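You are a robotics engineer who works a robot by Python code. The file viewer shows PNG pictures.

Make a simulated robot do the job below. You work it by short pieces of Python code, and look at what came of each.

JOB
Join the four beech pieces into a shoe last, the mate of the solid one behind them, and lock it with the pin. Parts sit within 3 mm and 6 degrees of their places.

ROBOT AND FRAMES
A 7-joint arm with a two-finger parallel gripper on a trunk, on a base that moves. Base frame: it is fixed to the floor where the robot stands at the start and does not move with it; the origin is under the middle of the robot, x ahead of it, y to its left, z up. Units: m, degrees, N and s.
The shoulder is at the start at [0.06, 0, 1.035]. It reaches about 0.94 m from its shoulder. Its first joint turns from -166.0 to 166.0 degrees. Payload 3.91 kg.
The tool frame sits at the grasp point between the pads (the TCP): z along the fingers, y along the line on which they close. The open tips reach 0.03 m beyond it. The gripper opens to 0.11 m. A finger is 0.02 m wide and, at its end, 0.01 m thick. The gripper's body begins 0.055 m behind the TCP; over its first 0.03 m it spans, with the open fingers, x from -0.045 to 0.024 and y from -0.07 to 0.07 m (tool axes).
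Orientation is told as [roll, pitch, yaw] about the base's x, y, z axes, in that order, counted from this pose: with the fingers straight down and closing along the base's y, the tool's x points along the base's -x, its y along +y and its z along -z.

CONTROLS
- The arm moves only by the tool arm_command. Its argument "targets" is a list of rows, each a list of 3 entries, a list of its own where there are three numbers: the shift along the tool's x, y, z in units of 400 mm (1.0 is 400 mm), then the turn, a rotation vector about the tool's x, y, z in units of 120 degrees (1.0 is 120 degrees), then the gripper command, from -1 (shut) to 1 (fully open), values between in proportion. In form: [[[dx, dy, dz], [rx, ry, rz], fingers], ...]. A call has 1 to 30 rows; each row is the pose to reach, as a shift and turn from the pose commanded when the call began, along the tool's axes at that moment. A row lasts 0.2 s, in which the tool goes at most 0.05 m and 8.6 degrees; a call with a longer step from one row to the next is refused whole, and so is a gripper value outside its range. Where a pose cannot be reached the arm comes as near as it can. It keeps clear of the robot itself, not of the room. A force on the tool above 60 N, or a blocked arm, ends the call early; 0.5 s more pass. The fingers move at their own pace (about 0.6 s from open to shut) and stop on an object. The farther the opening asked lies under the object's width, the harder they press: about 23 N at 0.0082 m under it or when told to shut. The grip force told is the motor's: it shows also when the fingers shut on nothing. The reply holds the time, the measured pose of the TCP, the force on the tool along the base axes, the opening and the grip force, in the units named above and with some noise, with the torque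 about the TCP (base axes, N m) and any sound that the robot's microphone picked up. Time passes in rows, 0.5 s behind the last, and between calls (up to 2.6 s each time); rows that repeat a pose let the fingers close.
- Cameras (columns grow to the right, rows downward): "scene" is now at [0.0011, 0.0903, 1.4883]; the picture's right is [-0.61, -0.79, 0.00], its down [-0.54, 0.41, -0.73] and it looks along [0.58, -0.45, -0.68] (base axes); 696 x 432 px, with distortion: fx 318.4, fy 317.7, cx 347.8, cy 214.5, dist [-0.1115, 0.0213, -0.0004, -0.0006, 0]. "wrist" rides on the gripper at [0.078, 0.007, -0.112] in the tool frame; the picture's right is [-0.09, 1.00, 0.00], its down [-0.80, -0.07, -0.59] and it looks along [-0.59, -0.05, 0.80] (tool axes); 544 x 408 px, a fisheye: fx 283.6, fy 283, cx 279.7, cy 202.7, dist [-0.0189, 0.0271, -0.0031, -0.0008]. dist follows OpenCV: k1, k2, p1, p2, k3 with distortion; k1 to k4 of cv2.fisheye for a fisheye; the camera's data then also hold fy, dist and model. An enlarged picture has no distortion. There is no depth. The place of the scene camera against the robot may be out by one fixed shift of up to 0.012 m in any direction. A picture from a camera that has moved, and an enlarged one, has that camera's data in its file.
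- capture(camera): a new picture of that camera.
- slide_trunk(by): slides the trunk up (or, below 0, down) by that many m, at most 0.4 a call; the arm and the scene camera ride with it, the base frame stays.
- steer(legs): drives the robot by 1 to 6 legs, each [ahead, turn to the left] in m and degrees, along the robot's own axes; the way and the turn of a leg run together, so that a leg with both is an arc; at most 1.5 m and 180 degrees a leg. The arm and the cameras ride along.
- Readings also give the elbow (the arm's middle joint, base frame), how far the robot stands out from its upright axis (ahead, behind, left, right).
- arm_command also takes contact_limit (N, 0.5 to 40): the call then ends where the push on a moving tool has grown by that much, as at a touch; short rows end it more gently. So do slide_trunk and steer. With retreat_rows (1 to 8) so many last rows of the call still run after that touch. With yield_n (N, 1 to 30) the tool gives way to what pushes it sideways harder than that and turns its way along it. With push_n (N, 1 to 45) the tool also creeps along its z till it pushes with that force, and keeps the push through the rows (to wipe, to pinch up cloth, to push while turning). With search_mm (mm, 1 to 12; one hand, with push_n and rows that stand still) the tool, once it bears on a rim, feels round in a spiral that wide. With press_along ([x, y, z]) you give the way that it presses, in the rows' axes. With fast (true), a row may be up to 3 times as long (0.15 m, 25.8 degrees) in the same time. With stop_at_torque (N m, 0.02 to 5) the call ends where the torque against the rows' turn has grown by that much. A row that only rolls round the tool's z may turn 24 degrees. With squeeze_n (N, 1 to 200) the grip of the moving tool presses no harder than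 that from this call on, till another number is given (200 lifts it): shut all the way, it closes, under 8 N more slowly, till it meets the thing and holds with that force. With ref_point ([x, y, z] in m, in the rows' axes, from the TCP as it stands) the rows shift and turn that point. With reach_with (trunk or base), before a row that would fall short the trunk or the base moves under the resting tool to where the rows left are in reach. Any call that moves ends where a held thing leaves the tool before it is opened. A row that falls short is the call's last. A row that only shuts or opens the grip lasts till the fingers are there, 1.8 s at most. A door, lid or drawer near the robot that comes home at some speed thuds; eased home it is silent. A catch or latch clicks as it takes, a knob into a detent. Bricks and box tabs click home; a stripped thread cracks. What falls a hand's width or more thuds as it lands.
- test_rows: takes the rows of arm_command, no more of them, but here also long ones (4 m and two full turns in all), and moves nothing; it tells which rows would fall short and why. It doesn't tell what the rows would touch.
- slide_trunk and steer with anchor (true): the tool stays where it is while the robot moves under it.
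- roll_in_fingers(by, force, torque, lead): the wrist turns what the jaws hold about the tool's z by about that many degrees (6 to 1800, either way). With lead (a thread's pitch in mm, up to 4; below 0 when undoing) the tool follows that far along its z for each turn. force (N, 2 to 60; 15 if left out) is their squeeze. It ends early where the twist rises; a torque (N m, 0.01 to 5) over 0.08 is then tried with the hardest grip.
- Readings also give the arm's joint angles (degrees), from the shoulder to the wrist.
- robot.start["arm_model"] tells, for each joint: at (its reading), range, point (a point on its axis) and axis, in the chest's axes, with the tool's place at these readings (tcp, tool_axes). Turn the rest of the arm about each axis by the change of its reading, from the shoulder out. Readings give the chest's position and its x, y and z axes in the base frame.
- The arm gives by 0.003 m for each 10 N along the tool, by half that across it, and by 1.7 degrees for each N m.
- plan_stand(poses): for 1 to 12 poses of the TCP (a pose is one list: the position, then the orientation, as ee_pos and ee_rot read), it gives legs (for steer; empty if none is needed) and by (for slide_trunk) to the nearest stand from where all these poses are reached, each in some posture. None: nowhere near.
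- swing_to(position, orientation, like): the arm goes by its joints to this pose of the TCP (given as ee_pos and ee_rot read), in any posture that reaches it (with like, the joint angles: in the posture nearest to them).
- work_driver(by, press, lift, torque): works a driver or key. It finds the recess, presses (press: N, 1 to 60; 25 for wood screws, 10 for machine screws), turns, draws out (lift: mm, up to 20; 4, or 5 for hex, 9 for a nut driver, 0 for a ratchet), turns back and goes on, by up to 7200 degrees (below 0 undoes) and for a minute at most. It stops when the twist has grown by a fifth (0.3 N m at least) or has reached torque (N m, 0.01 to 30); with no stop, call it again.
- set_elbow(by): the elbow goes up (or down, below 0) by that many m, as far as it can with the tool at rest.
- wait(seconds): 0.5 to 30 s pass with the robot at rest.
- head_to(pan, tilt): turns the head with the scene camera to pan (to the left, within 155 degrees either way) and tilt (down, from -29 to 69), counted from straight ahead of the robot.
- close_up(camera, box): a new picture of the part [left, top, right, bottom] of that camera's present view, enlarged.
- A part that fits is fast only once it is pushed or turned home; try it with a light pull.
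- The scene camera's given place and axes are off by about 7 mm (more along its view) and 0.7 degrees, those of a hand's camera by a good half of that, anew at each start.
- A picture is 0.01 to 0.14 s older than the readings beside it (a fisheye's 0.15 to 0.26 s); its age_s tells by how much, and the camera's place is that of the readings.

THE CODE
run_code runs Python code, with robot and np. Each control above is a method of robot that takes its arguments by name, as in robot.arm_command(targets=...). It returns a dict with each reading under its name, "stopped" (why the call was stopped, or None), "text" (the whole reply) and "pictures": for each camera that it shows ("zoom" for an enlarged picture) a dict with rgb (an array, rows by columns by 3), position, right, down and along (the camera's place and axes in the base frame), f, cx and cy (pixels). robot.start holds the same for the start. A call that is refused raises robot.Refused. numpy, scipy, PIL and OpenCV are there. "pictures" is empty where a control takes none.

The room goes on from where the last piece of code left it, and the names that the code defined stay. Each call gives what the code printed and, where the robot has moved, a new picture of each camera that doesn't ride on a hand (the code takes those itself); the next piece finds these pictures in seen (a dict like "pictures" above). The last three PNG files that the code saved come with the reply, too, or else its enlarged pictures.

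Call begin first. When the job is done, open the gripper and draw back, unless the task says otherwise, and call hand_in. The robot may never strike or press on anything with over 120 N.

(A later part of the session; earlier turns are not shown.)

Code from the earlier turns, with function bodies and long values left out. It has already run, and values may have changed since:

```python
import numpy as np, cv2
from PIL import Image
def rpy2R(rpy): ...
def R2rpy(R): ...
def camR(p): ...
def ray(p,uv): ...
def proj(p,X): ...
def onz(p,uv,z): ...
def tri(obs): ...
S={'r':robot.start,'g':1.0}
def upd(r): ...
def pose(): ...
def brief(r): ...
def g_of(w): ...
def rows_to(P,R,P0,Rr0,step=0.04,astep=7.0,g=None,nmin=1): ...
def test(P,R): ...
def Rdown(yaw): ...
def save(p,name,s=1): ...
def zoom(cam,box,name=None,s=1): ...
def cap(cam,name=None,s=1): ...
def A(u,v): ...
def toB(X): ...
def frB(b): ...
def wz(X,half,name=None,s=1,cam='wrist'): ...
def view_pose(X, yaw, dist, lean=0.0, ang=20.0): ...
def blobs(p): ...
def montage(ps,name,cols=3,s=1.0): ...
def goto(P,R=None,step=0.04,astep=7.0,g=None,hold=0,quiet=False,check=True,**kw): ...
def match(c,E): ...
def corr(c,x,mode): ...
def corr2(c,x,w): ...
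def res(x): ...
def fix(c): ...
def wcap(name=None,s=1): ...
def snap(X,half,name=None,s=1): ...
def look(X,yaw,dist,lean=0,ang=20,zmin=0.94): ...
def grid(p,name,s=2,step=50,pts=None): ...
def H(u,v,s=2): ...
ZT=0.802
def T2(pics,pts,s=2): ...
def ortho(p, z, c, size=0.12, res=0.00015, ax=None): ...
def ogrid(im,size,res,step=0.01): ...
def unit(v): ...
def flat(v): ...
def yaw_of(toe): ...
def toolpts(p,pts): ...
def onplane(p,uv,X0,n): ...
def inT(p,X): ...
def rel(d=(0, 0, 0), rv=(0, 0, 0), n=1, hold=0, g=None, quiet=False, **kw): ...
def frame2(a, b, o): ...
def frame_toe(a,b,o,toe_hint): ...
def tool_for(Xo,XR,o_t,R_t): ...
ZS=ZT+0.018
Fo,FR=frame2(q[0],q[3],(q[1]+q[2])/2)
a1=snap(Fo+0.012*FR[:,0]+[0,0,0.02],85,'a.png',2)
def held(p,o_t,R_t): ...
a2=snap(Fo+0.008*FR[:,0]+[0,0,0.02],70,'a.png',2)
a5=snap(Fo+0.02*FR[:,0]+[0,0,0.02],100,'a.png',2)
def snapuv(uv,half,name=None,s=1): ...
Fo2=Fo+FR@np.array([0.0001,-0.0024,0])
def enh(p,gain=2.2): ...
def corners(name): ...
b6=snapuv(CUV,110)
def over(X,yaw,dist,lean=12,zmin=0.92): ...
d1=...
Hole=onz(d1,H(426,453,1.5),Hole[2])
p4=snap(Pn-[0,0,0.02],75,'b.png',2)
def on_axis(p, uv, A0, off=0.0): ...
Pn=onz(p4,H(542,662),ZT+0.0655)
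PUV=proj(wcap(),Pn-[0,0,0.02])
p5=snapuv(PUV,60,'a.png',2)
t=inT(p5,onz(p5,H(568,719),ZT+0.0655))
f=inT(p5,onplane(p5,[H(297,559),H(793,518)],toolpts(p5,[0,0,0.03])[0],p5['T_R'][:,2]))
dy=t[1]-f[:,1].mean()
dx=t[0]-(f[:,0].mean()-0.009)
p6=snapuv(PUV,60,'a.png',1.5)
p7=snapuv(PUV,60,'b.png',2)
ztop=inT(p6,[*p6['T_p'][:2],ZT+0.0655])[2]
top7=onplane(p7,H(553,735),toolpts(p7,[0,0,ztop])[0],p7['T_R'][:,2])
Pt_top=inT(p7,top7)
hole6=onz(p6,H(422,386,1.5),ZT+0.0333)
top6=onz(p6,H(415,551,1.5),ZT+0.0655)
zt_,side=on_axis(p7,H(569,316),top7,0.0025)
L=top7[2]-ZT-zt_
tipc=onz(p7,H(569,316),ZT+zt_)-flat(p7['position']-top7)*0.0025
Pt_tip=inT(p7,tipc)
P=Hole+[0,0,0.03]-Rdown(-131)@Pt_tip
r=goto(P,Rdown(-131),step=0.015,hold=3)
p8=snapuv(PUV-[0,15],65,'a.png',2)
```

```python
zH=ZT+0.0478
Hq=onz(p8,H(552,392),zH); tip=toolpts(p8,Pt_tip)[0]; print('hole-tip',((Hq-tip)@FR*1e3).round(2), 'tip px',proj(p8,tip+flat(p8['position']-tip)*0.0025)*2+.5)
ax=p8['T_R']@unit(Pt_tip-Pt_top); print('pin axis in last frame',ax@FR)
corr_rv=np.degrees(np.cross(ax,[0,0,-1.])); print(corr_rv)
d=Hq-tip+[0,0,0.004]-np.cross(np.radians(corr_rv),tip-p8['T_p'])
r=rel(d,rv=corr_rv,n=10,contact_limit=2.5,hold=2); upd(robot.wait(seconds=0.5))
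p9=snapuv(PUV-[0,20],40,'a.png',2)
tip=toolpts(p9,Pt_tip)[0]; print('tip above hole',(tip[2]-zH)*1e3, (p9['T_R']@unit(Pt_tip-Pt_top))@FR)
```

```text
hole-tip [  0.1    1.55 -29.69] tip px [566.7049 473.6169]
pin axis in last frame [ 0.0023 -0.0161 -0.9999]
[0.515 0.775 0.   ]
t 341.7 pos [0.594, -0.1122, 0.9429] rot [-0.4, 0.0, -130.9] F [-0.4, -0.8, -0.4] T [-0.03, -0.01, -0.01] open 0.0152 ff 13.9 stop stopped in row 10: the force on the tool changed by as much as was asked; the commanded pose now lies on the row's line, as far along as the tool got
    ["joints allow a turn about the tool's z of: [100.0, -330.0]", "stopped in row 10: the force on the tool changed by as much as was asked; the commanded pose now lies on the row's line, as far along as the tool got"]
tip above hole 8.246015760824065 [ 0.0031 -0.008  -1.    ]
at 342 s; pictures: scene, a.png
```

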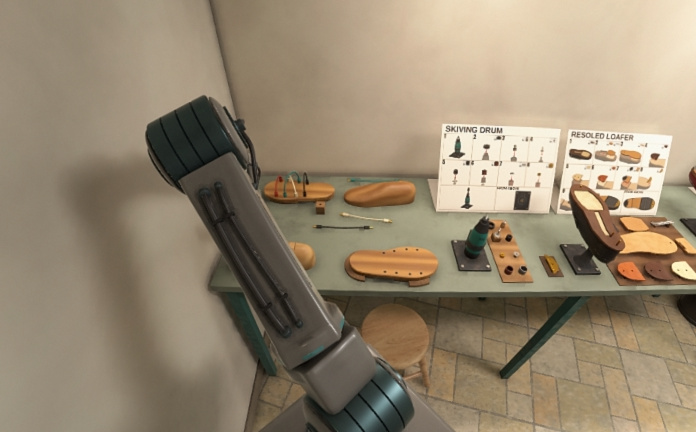

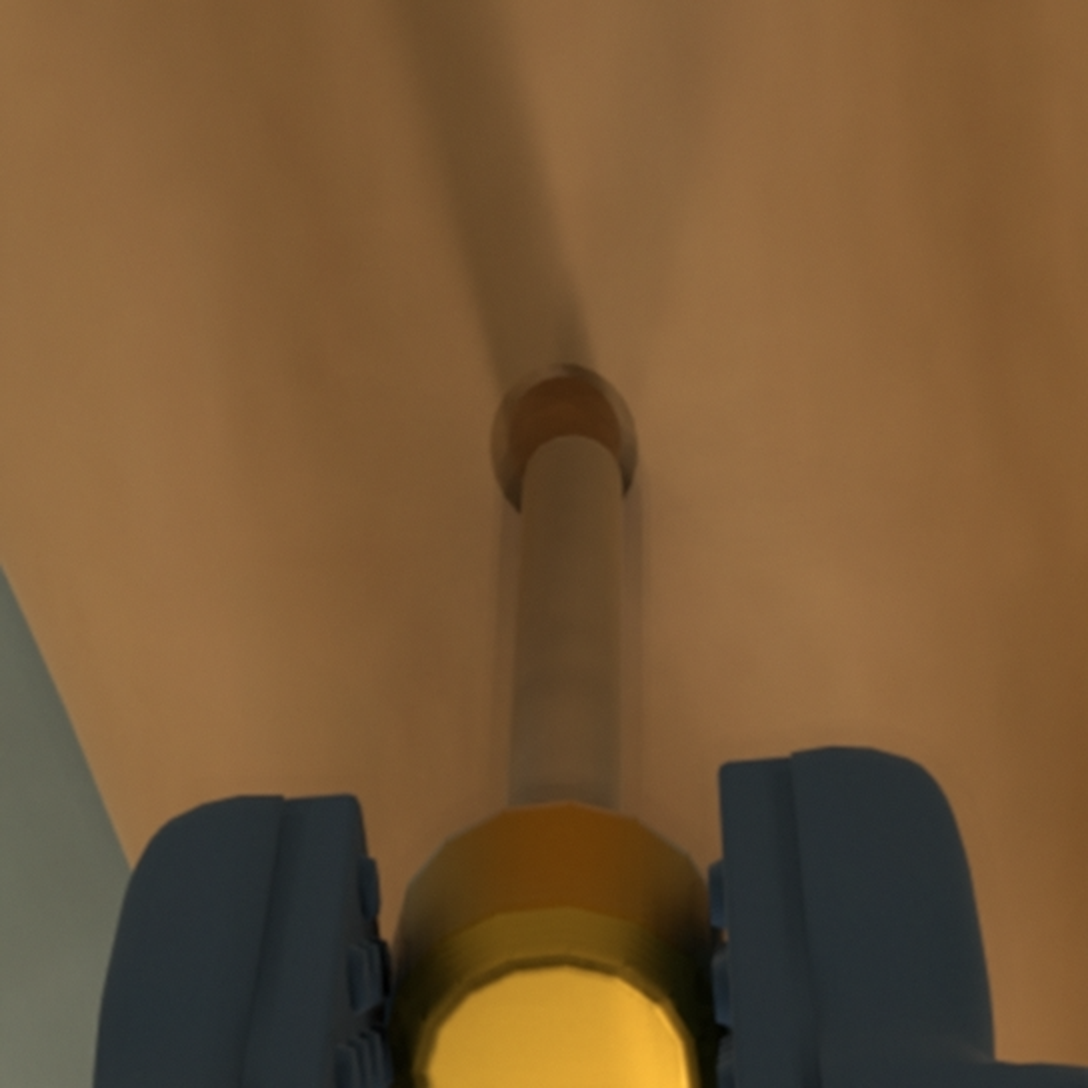

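```python
print(tri([(d1,H(426,453,1.5)),(p8,H(552,392))])[0][2]-ZT, tri([(d1,H(426,453,1.5)),(p9,H(564,441))])[0][2]-ZT, tri([(b6,H(575,828)),(d1,H(426,453,1.5))])[0][2]-ZT)
for p,w in ((d1,117/1.5),(p8,80/2),(p9,147/2)):
    X=onz(p,H(426,453,1.5) if p is d1 else (H(552,392) if p is p8 else H(564,441)),zH); dd=(X-p['position'])@p['along']; print('countersink dia',w/p['f']*dd*1e3,dd)
tip=toolpts(p9,Pt_tip)[0]; print('shaft dia',100/2/p9['f']*((tip-p9['position'])@p9['along'])*1e3)
r=rel([0,0,-0.003],n=6,contact_limit=3,hold=3)
p10=snapuv(PUV-[0,20],40,'a.png',2)
tip=toolpts(p10,Pt_tip)[0]; print('tip above hole',(tip[2]-zH)*1e3)
```

```text
0.04842649689260381 0.0495835809991636 0.048550048016350655
countersink dia 8.786789832890406 0.1969592736387896
countersink dia 8.517912157127045 0.22919572136789593
countersink dia 8.764952495971494 0.21193297382095974
shaft dia 5.7769314245231405
t 344.1 pos [0.5945, -0.11, 0.9392] rot [-0.8, 0.1, -131.0] F [-0.4, 0.3, -0.7] T [0.0, -0.05, 0.01] open 0.0152 ff 14.0 stop None
    ['mean force: [0.46, 0.24, -0.33]', "joints allow a turn about the tool's z of: [100.0, -330.0]"]
tip above hole 4.309401160061621
at 344 s; pictures: scene, a.png
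```

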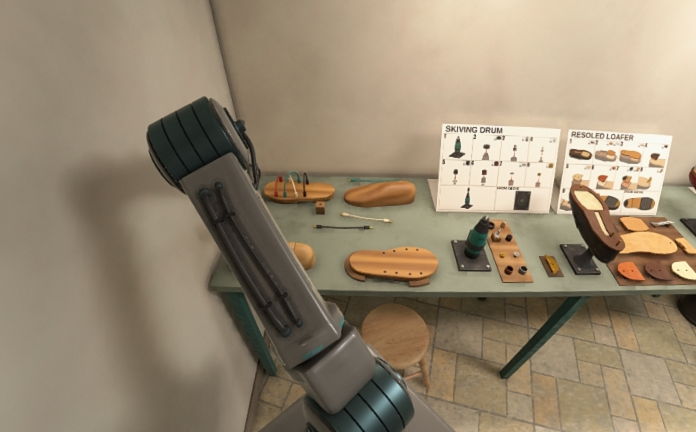

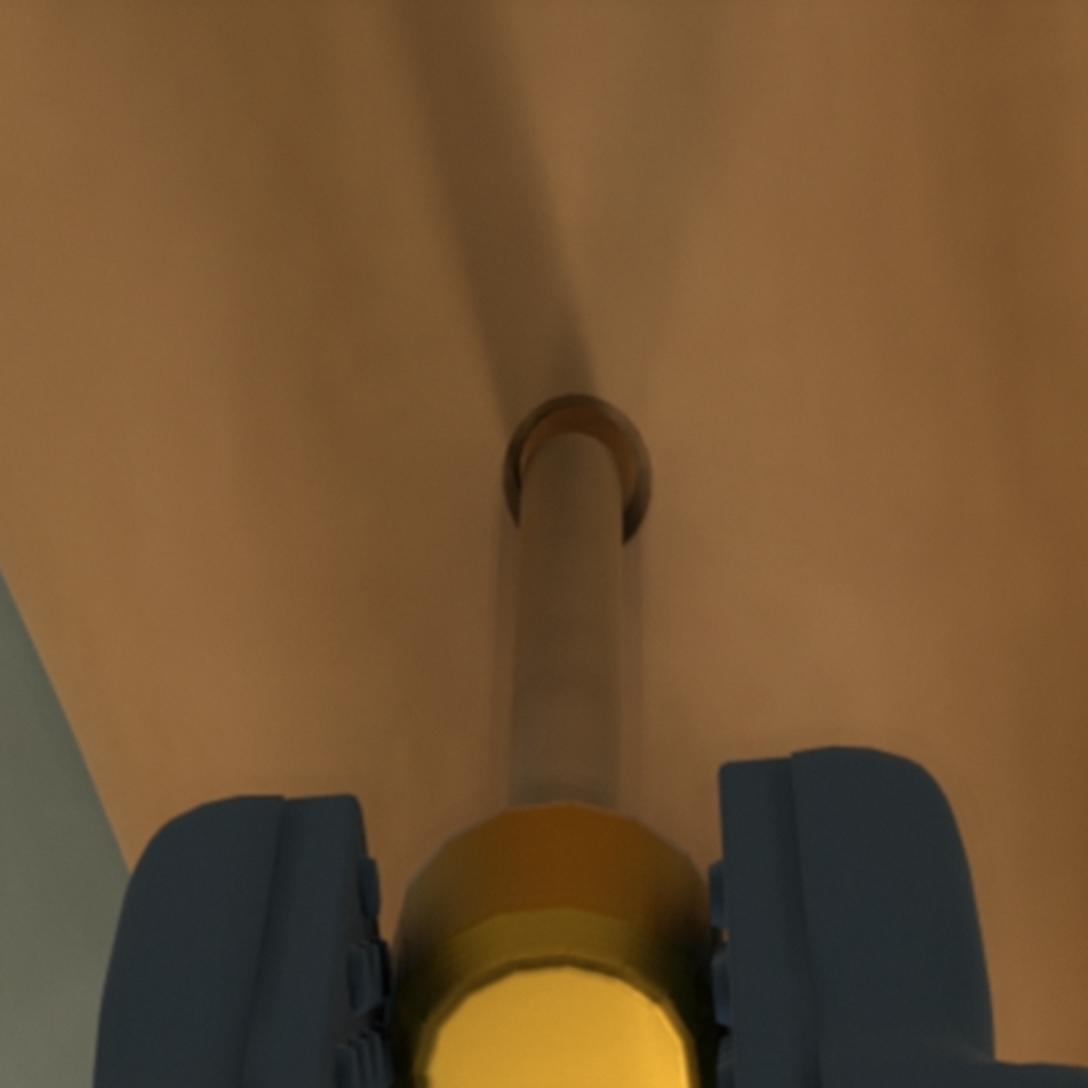

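```python
zH=ZT+0.0485
Hq=onz(p10,H(577,471),zH); tip=toolpts(p10,Pt_tip)[0]; d=Hq-tip; print('hole-tip',(d@FR*1e3).round(2),(p10['T_R']@unit(Pt_tip-Pt_top))@FR)
rel([d[0],d[1],0],n=1,hold=1,quiet=True)
r=rel([0,0,-0.012],n=12,contact_limit=4,hold=3)
p11=snapuv(PUV-[0,10],45,'a.png',2)
tip=toolpts(p11,Pt_tip)[0]; print('tip above hole',(tip[2]-zH)*1e3)
```

```text
hole-tip [ 0.01  0.04 -3.61] [ 0.0041 -0.0001 -1.    ]
t 347.8 pos [0.5954, -0.1113, 0.9283] rot [-0.9, 0.1, -131.0] F [-1.0, -0.2, 0.9] T [-0.04, 0.05, -0.02] open 0.0152 ff 13.8 stop None
    ['mean force: [0.6, -0.02, -0.53]', "joints allow a turn about the tool's z of: [100.0, -330.0]"]
tip above hole -7.834728842773142
at 348 s; pictures: scene, a.png
```

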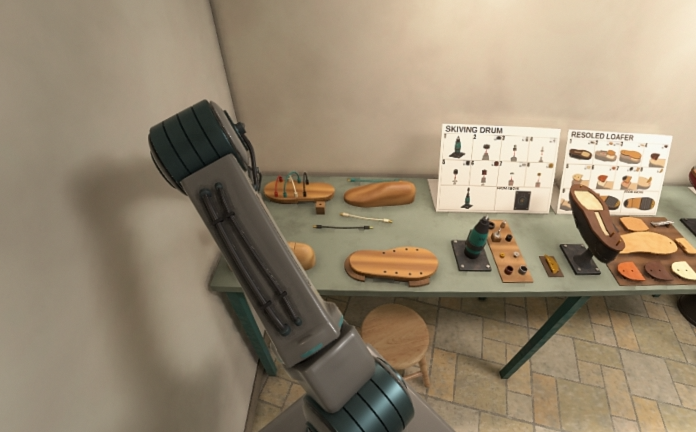

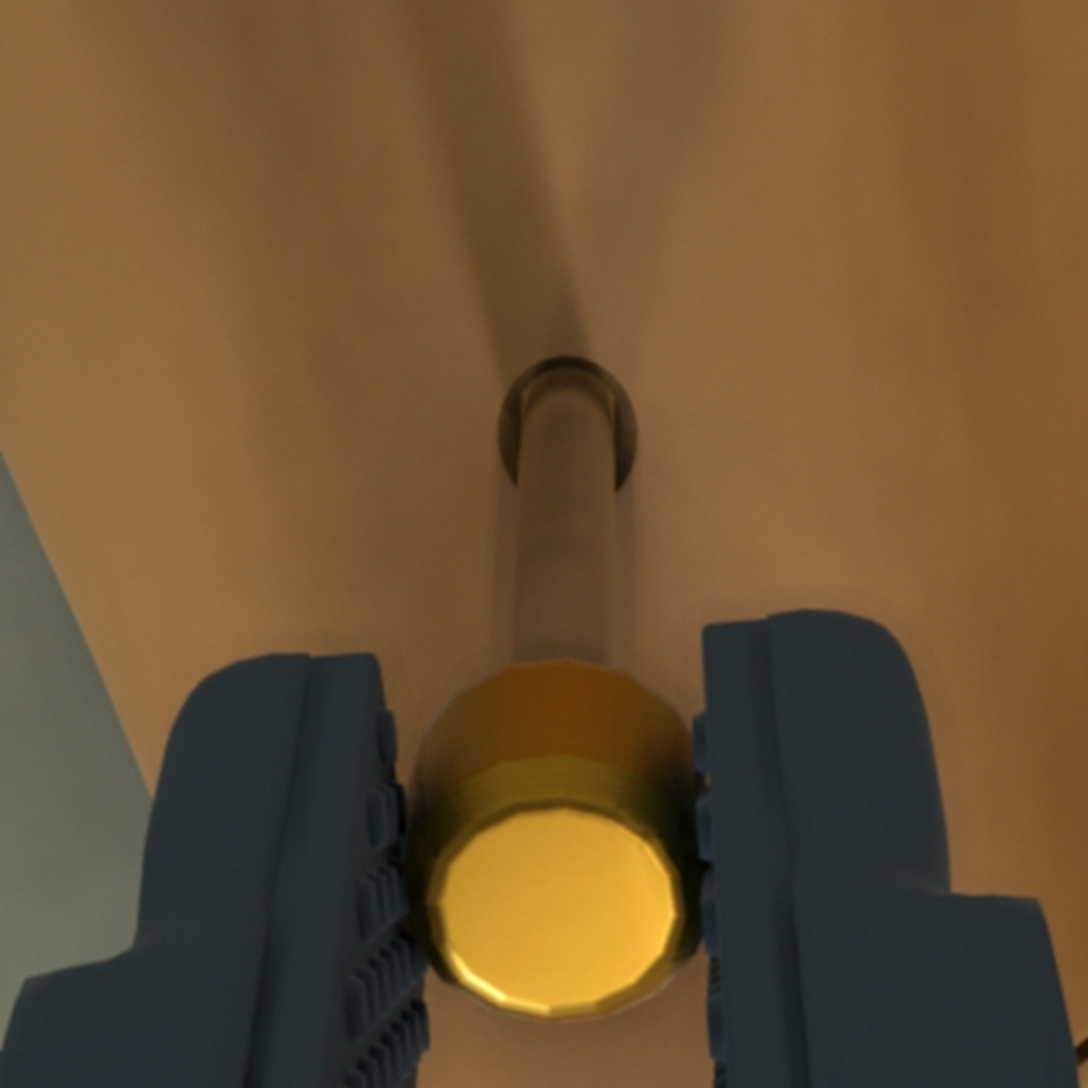

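```python
ims=[]
for dz in (0.016,0.012,0.014):
    r=rel([0,0,-dz],n=14,contact_limit=5,hold=3)
    p=snapuv(PUV,55); ims.append(p)
    tip=toolpts(p,Pt_tip)[0]; print('tip above bench',(tip[2]-ZT)*1e3)
    if r['stopped']: break
r=upd(robot.wait(seconds=0.6)); brief(r)
montage(ims,'a.png',3,0.9)
```

```text
t 351.4 pos [0.5947, -0.1112, 0.9111] rot [-0.9, 0.1, -131.0] F [-0.5, -0.1, -1.1] T [-0.01, -0.02, 0.0] open 0.0152 ff 14.0 stop None
    ['mean force: [-0.19, -0.05, -0.29]', "joints allow a turn about the tool's z of: [100.0, -340.0]"]
tip above bench 24.42001898496471
t 355.0 pos [0.5948, -0.1113, 0.9001] rot [-0.9, 0.0, -131.0] F [0.2, -0.2, -0.5] T [-0.02, 0.0, -0.04] open 0.0152 ff 14.4 stop None
    ['mean force: [0.2, -0.1, -0.25]', "joints allow a turn about the tool's z of: [100.0, -340.0]"]
tip above bench 13.498776858702488
t 357.9 pos [0.5942, -0.1112, 0.8907] rot [-0.9, 0.1, -131.0] F [-0.1, -0.7, 0.5] T [0.02, -0.02, 0.01] open 0.0152 ff 14.3 stop stopped in row 12: the force on the tool changed by as much as was asked; the commanded pose now lies on the row's line, as far along as the tool got
    ["joints allow a turn about the tool's z of: [100.0, -340.0]", "stopped in row 12: the force on the tool changed by as much as was asked; the commanded pose now lies on the row's line, as far along as the tool got"]
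tip above bench 4.175343380591778
t 358.5 pos [0.5942, -0.1112, 0.8907] rot [-0.9, 0.1, -131.0] F [0.7, 0.3, 0.2] T [0.0, 0.01, 0.0] open 0.0152 ff 14.2 stop None
    ['mean force: [0.46, -0.12, 0.92]']
at 358 s; pictures: scene, a.png
```

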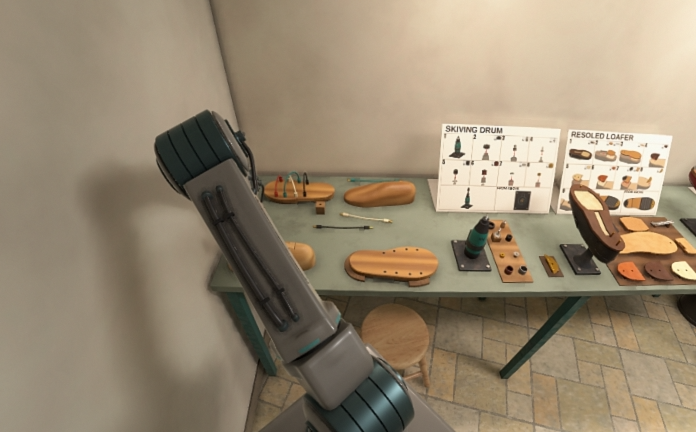

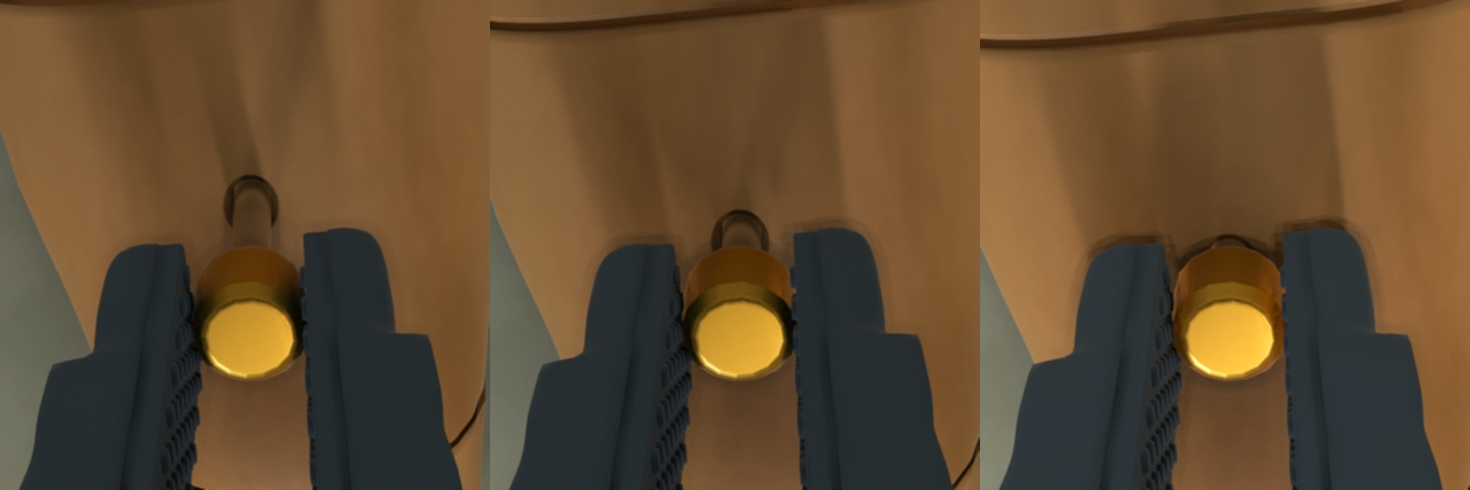

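```python
z0=pose()[0][2]
r=rel(n=1,hold=12,push_n=15); print('sank',(z0-pose()[0][2])*1e3)
p12=snapuv(PUV,55,'a.png',1.5)
```

```text
t 361.2 pos [0.5945, -0.11, 0.8868] rot [-0.6, 0.0, -131.0] F [-0.2, 0.4, 13.1] T [-0.1, 0.0, -0.01] open 0.0152 ff 14.3 stop None
    ['mean force: [-0.43, -0.04, 11.94]', "joints allow a turn about the tool's z of: [100.0, -340.0]"]
sank 3.9000000000000146
at 361 s; pictures: scene, a.png
```

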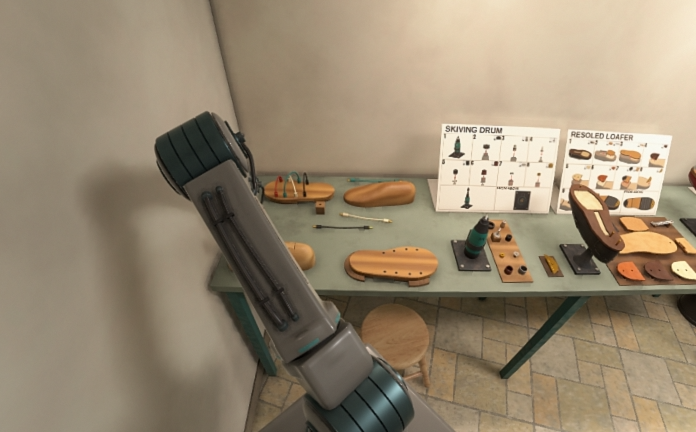

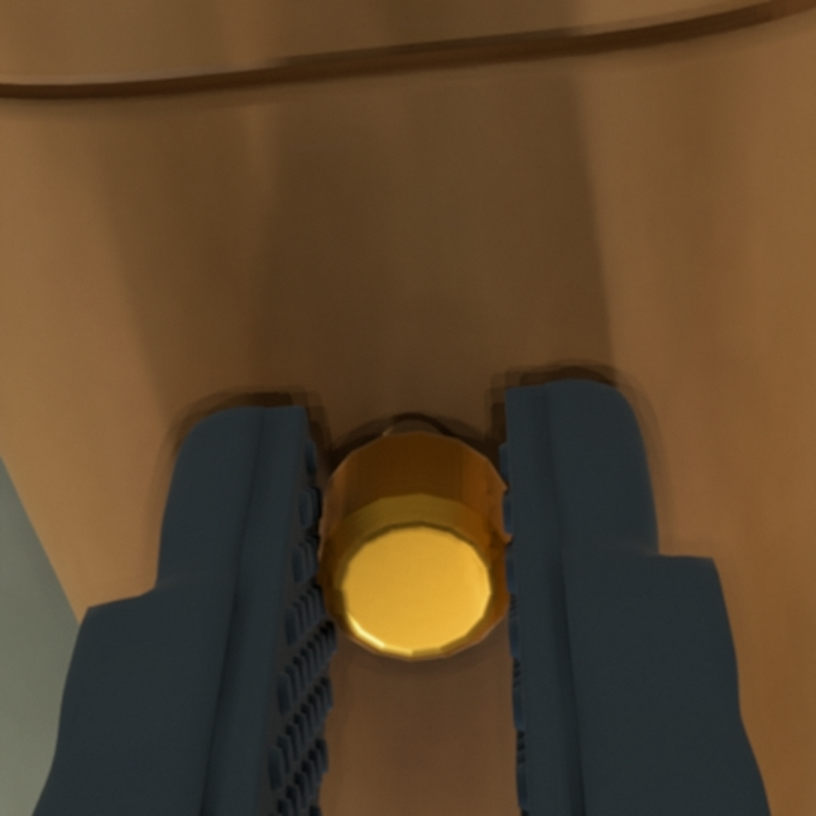

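```python
rel(g=g_of(0.04),n=1,hold=3)
rel([0,0,0.07],n=8,hold=1)
goto(frB([-0.25,0.50,0.97]),Rdown(-70),quiet=True,g=1)
Lc=frB([-0.27,0.522,0.84])
look(Lc,-40,0.27,-22,25,zmin=0.92); print(toB(np.array(S['r']['elbow'])))
g1=snap(Lc,135,'a.png',2)
g2=snap(Hole+[0,0,0.005],45,'b.png',1.5)
```

```text
t 362.9 pos [0.5958, -0.1115, 0.8871] rot [-0.6, 0.0, -131.0] F [0.2, 0.0, -0.9] T [0.0, -0.01, 0.0] open 0.04 ff 0.0 stop None
    ['mean force: [0.06, 0.43, 0.03]', "joints allow a turn about the tool's z of: [100.0, -340.0]"]
t 365.0 pos [0.5955, -0.1107, 0.9509] rot [-0.6, 0.0, -131.0] F [-0.1, 0.6, 0.4] T [-0.01, 0.01, 0.0] open 0.04 ff 0.1 stop None
    ["joints allow a turn about the tool's z of: [100.0, -330.0]"]
at [-0.2615  0.4389  0.9495] [-14.3, 27.9, -23.4, 128.1, -13.6, 7.7, 48.4]
[-0.2021  0.1745  1.4311]
at 370 s; pictures: scene, a.png, b.png
```

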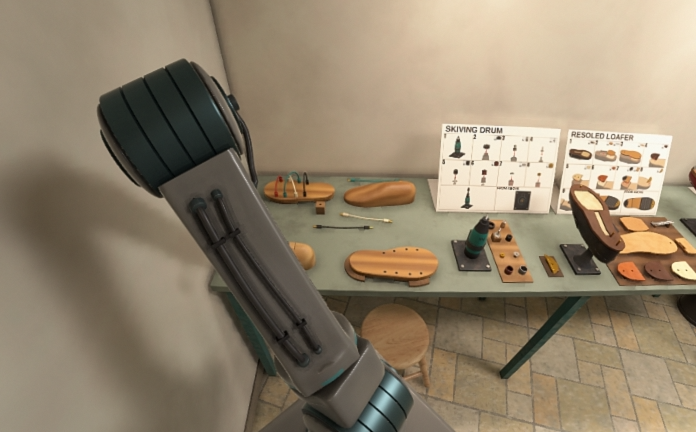

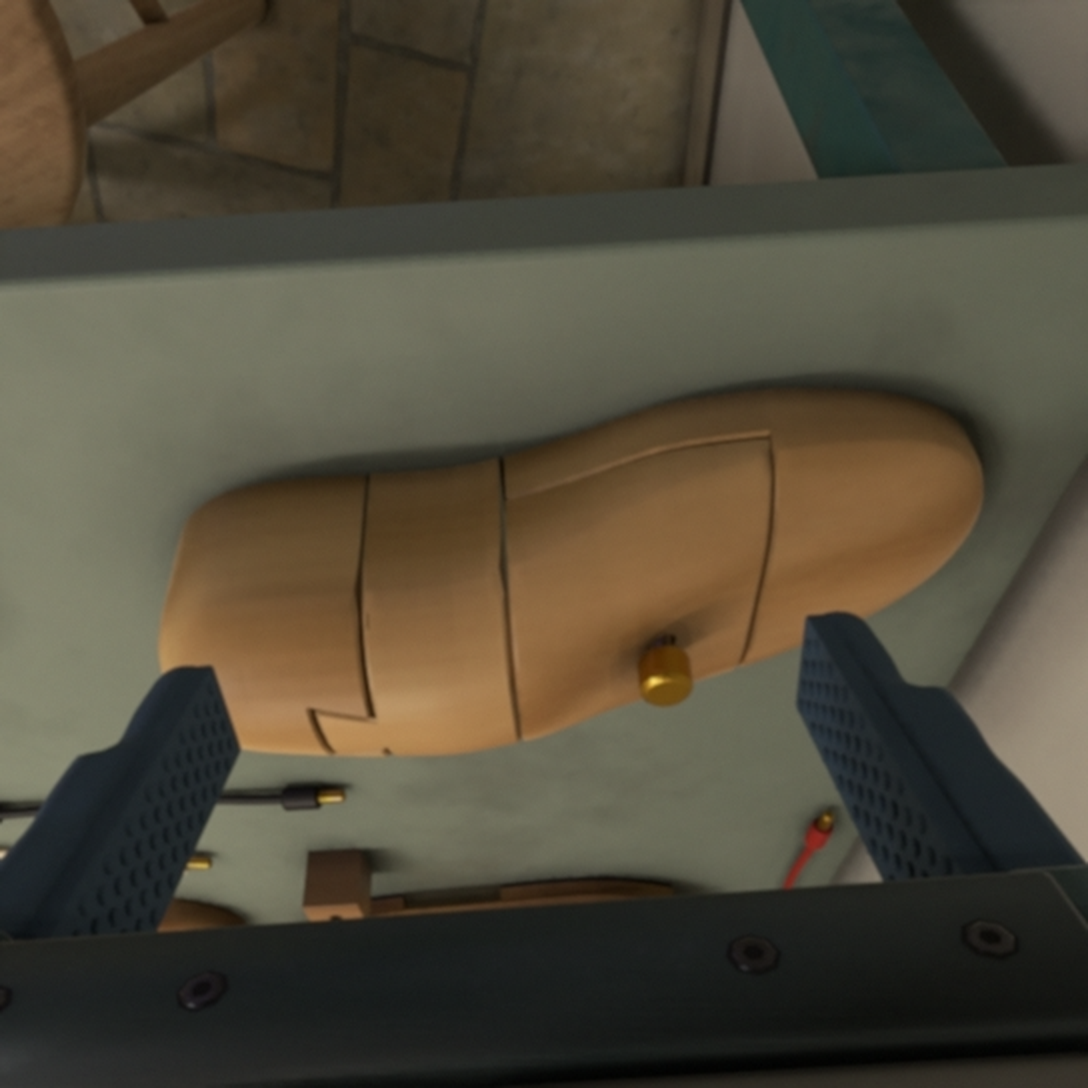

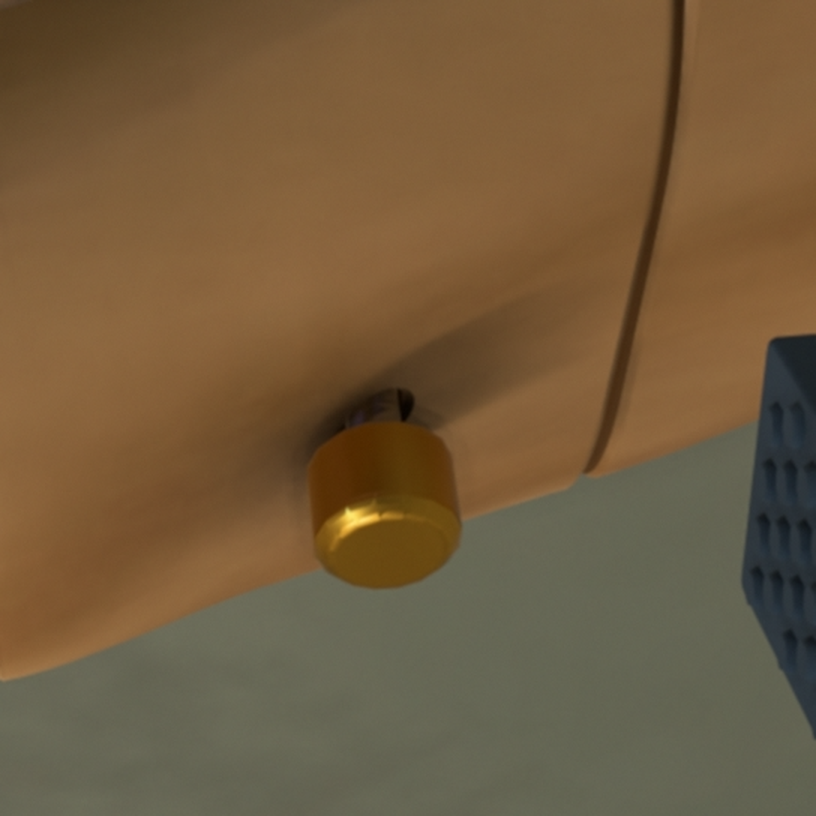

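```python
ims=[]
for p,uv in ((a2,H(479,112)),(a1,H(516,298)),(a5,H(546,360))):
    X=onz(p,uv,ZS); o=ortho(p,ZS-0.001,X,0.012,0.000025,FR[:,0]); o=(np.clip(o/255*2.5,0,1)**0.8*255).astype(np.uint8)
    ims.append(ogrid(o,0.012,0.000025,0.001)); print(((p['position']-X)@FR*1e3).round(1))
montage(ims,'a.png',3)
# seams from straight above
P,R=pose(); goto(P+[0,0,0.04],Rdown(-41),quiet=True)
outs=[]
for nm,x in (('toe/cap',0.0724),('cap/waist',-0.0005),('waist/heel',-0.0405)):
    X=Fo2+FR@np.array([x,0,0.045]); over(X,-42,0.24,14,zmin=0.925)
    s=snap(X,70); outs.append(ogrid(ortho(enh(s,1.3),X[2],X,0.10,0.0002,FR[:,0]),0.10,0.0002))
    if nm=='cap/waist': g3=snap(X,150,'c.png',2)
montage(outs,'b.png',3)
```

```text
[ 13.2 -12.6 154.2]
[ 12.5 -12.2 159.9]
[ 14.6 -12.7 222.8]
[-0.3238  0.5768  0.9589] [16.2, 53.3, 2.6, 68.0, 4.4, 70.9, 25.8]
[-0.2509  0.5757  0.9589] [22.5, 49.2, 2.0, 76.8, 4.2, 67.2, 18.9]
[-0.2109  0.5751  0.9589] [25.4, 47.2, 1.2, 80.5, 3.5, 65.9, 15.8]
at 376 s; pictures: scene, a.png, c.png, b.png
```

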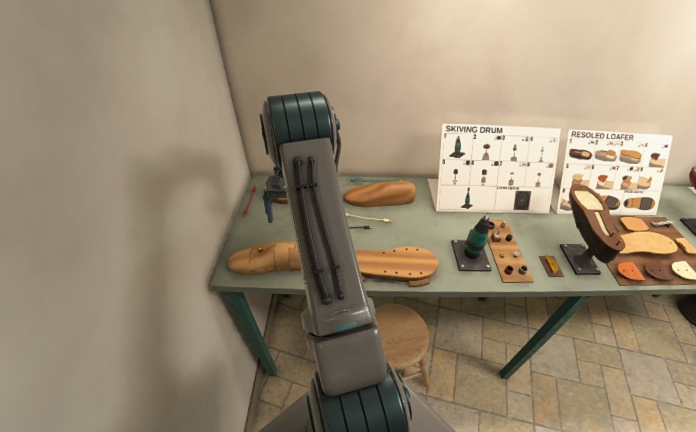

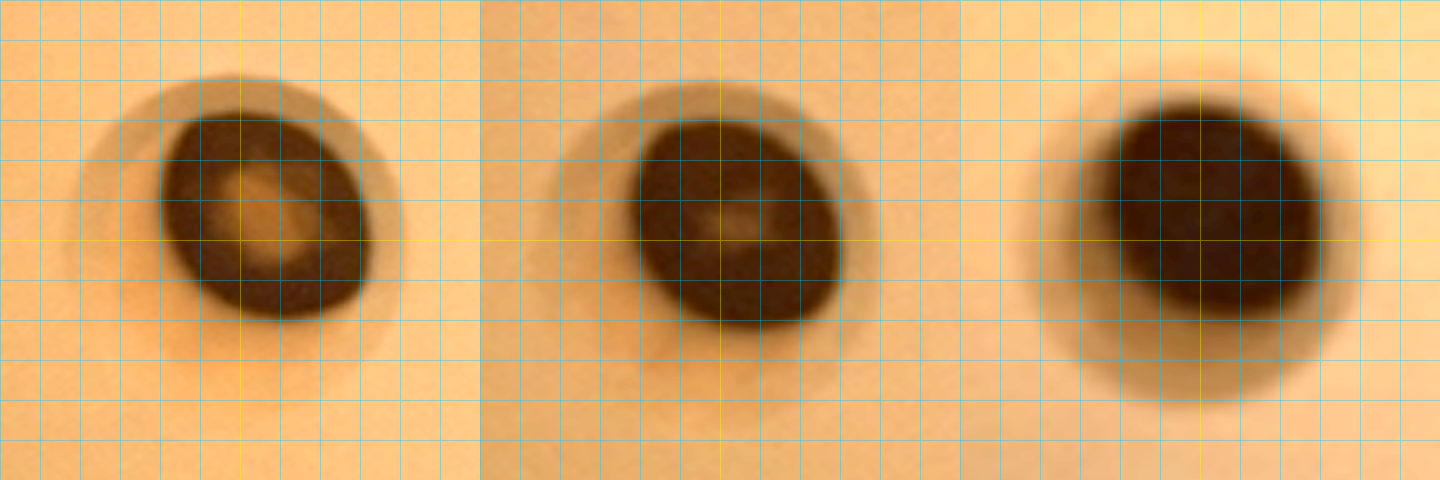

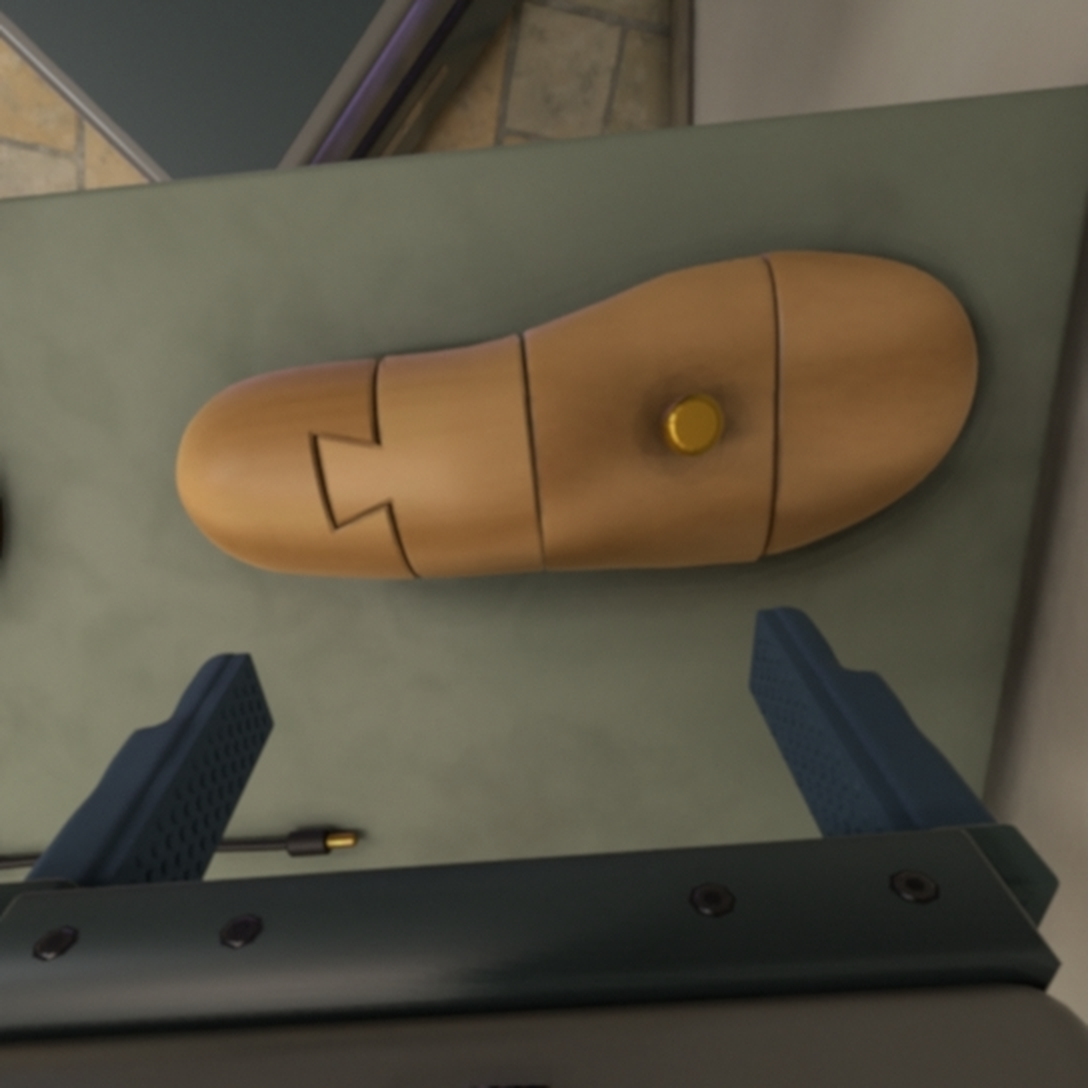

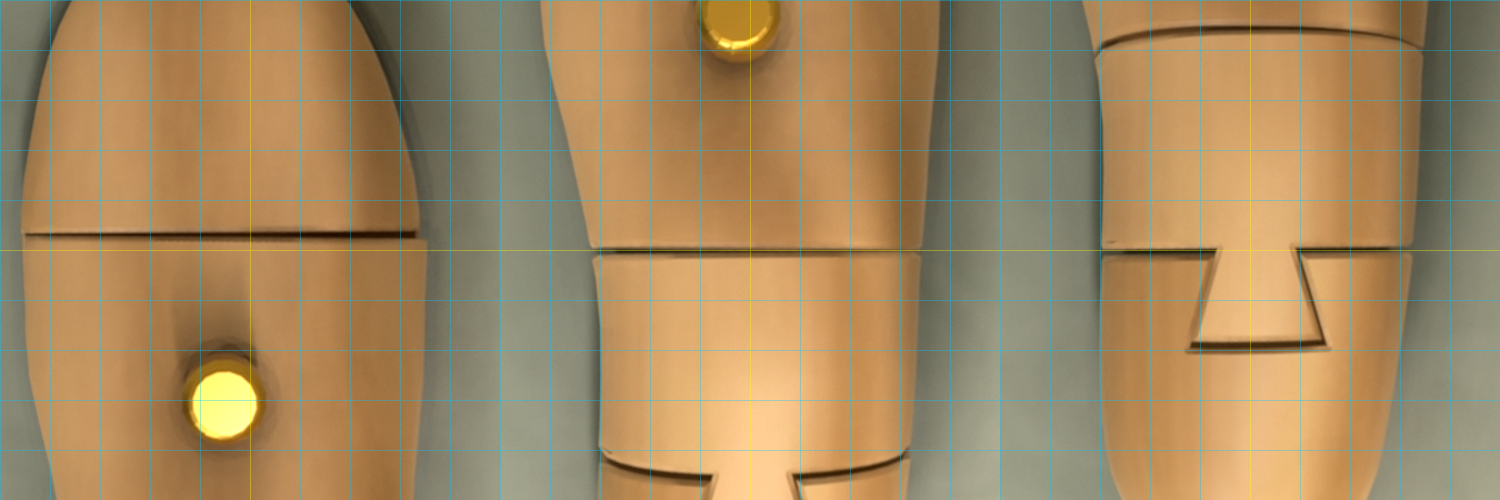

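```python
goto(frB([-0.25,0.54,0.97]),Rdown(-90),quiet=True)
r=goto([Hole[0],Hole[1],0.925],Rdown(-131),hold=3,step=0.02,quiet=True); upd(robot.wait(seconds=0.5))
k1=snap(Hole+[0,0,0.01],60,'a.png',1.5)
m=k1['rgb'].astype(float); mask=((m[...,0]>170)&(m[...,2]<0.42*m[...,0])).astype(np.uint8)
n,lab,st,ce=cv2.connectedComponentsWithStats(mask); i=1+np.argmax(st[1:,4]); print(st[i],ce[i])
Xt=onz(k1,ce[i],ZT+0.0685); print('head top',inT(k1,Xt)*1e3)
```

```text
[ 237  283   77   72 4043] [274.0104 318.1637]
head top [ 0.3417 -0.4005 53.3547]
at 381 s; pictures: scene, a.png
```

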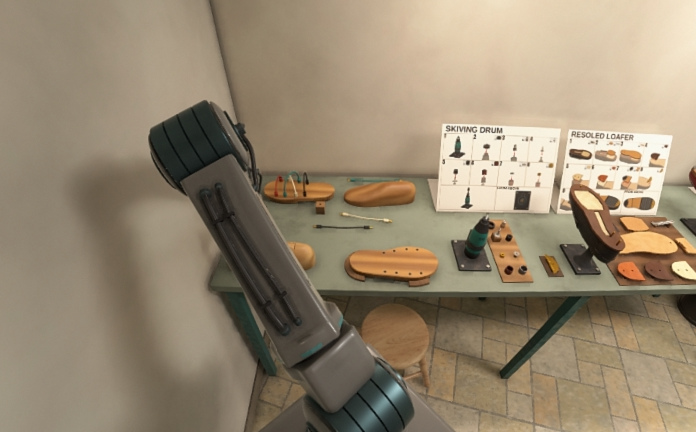

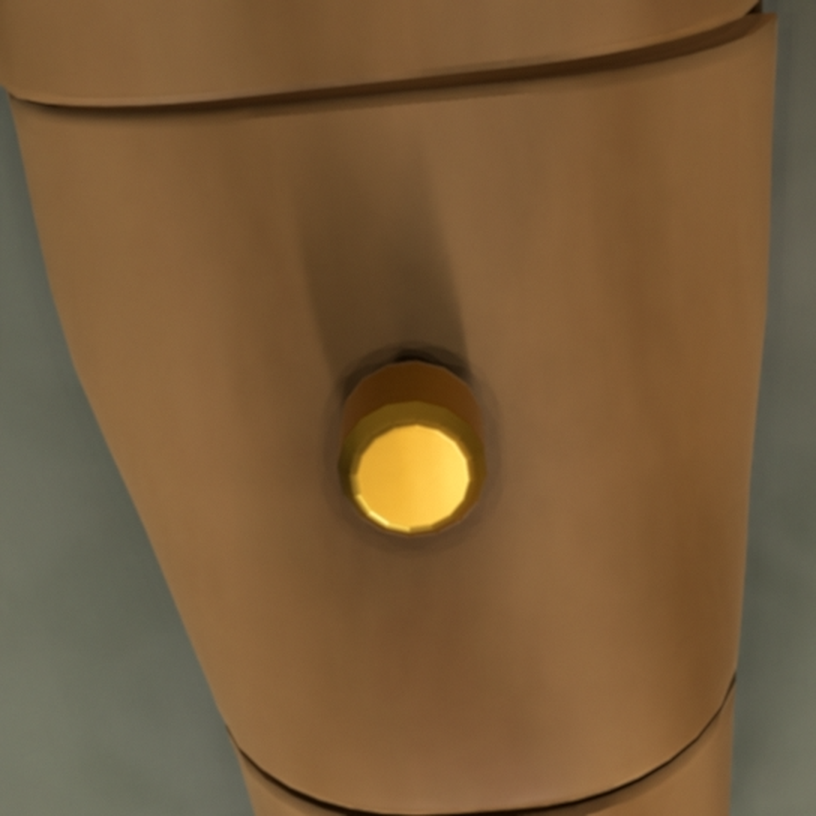

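```python
rel(g=-1,n=1,hold=3,quiet=True)
rel([0,0,-0.016],n=4,contact_limit=5,quiet=True)
r=rel([0,0,-0.012],n=12,contact_limit=4); za=r['ee_pos'][2]
for k in range(3):
    r=rel([0,0,-0.003],n=5,hold=3,contact_limit=25)
    if r['force'][2]>24: break
rel([0,0,0.014],n=7,hold=1)
r=rel([0,0,-0.014],n=14,contact_limit=4); zb=r['ee_pos'][2]; print('touch before/after',za,zb)
rel([0,0,0.05],n=6,hold=1)
```

```text
t 386.3 pos [0.5955, -0.1114, 0.9026] rot [-0.2, 0.1, -131.0] F [-0.6, -0.5, 0.5] T [0.0, 0.01, 0.0] open 0.0 ff 17.5 stop stopped in row 10: the force on the tool changed by as much as was asked; the commanded pose now lies on the row's line, as far along as the tool got
    ["joints allow a turn about the tool's z of: [100.0, -340.0]", "stopped in row 10: the force on the tool changed by as much as was asked; the commanded pose now lies on the row's line, as far along as the tool got"]
t 388.0 pos [0.5956, -0.1114, 0.9026] rot [-0.1, 0.2, -131.0] F [1.2, 1.0, 7.1] T [0.06, 0.02, 0.0] open 0.0 ff 18.2 stop None
    ['mean force: [-0.2, 0.13, 7.33]', "joints allow a turn about the tool's z of: [100.0, -340.0]"]
t 389.8 pos [0.5956, -0.1116, 0.9026] rot [-0.1, 0.3, -131.0] F [0.3, 0.8, 13.5] T [0.09, 0.03, -0.03] open 0.0 ff 17.9 stop None
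    ['mean force: [-0.39, 1.18, 12.98]', "joints allow a turn about the tool's z of: [100.0, -340.0]"]
t 391.6 pos [0.5956, -0.1118, 0.9025] rot [-0.1, 0.4, -130.9] F [-0.2, 2.5, 19.7] T [0.15, 0.04, -0.01] open 0.0 ff 18.0 stop None
    ['mean force: [-0.48, 1.93, 19.39]', "joints allow a turn about the tool's z of: [100.0, -340.0]"]
t 393.4 pos [0.5951, -0.1125, 0.9069] rot [-0.1, 0.0, -131.0] F [1.2, -0.3, 0.5] T [0.02, -0.02, 0.01] open 0.0 ff 17.6 stop None
    ["joints allow a turn about the tool's z of: [100.0, -340.0]"]
t 395.6 pos [0.5963, -0.1113, 0.9016] rot [-0.1, 0.0, -131.0] F [0.7, 0.7, 0.7] T [-0.04, -0.01, 0.02] open 0.0 ff 18.1 stop stopped in row 8: the force on the tool changed by as much as was asked; the commanded pose now lies on the row's line, as far along as the tool got
    ["joints allow a turn about the tool's z of: [100.0, -340.0]", "stopped in row 8: the force on the tool changed by as much as was asked; the commanded pose now lies on the row's line, as far along as the tool got"]
touch before/after 0.9026 0.9016
t 397.1 pos [0.5956, -0.1127, 0.9517] rot [0.0, 0.1, -131.0] F [-0.9, -0.3, 0.3] T [0.01, 0.01, -0.01] open 0.0 ff 18.1 stop None
    ["joints allow a turn about the tool's z of: [100.0, -330.0]"]
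at 397 s; pictures: scene
```

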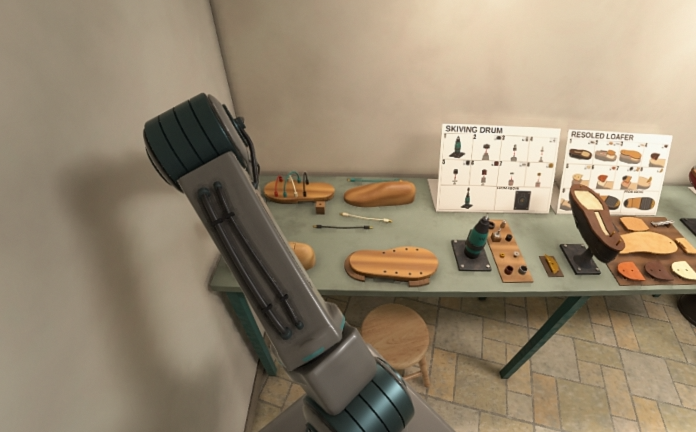

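```python
Xb=Fo2+FR@np.array([-0.125,0,0])
r=goto([Xb[0],Xb[1],0.95],Rdown(-130),step=0.02,quiet=True)
r=goto([Xb[0],Xb[1],0.92],Rdown(-130),step=0.01,contact_limit=5,hold=3); upd(robot.wait(seconds=0.5))
k2=snapuv((275,110),110,'a.png',2)
print('back',((onz(g3,H(177,472),ZT+0.04)-Fo2)@FR*1e3).round(1), 'cam',((k2['position']-Fo2)@FR*1e3).round(1),'tcp',((k2['T_p']-Fo2)@FR*1e3).round(1))
Image.fromarray(ogrid(ortho(k2,ZT+0.04,Fo2+FR@np.array([-0.08,0,0]),0.1,0.000125,FR[:,0]),0.1,0.000125)).save('b.png')
```

```text
t 401.3 pos [0.4854, -0.24, 0.9208] rot [-0.1, -0.3, -130.0] F [0.9, -0.1, -0.1] T [-0.01, -0.02, -0.01] open 0.0 ff 18.2 stop None
    ['mean force: [0.14, -0.12, -0.13]', "joints allow a turn about the tool's z of: [120.0, -320.0]"]
back [-110.4    7.5   40. ] cam [-46.   -8.7 230.8] tcp [-126.2   -0.3  119. ]
at 402 s; pictures: scene, a.png, b.png
```

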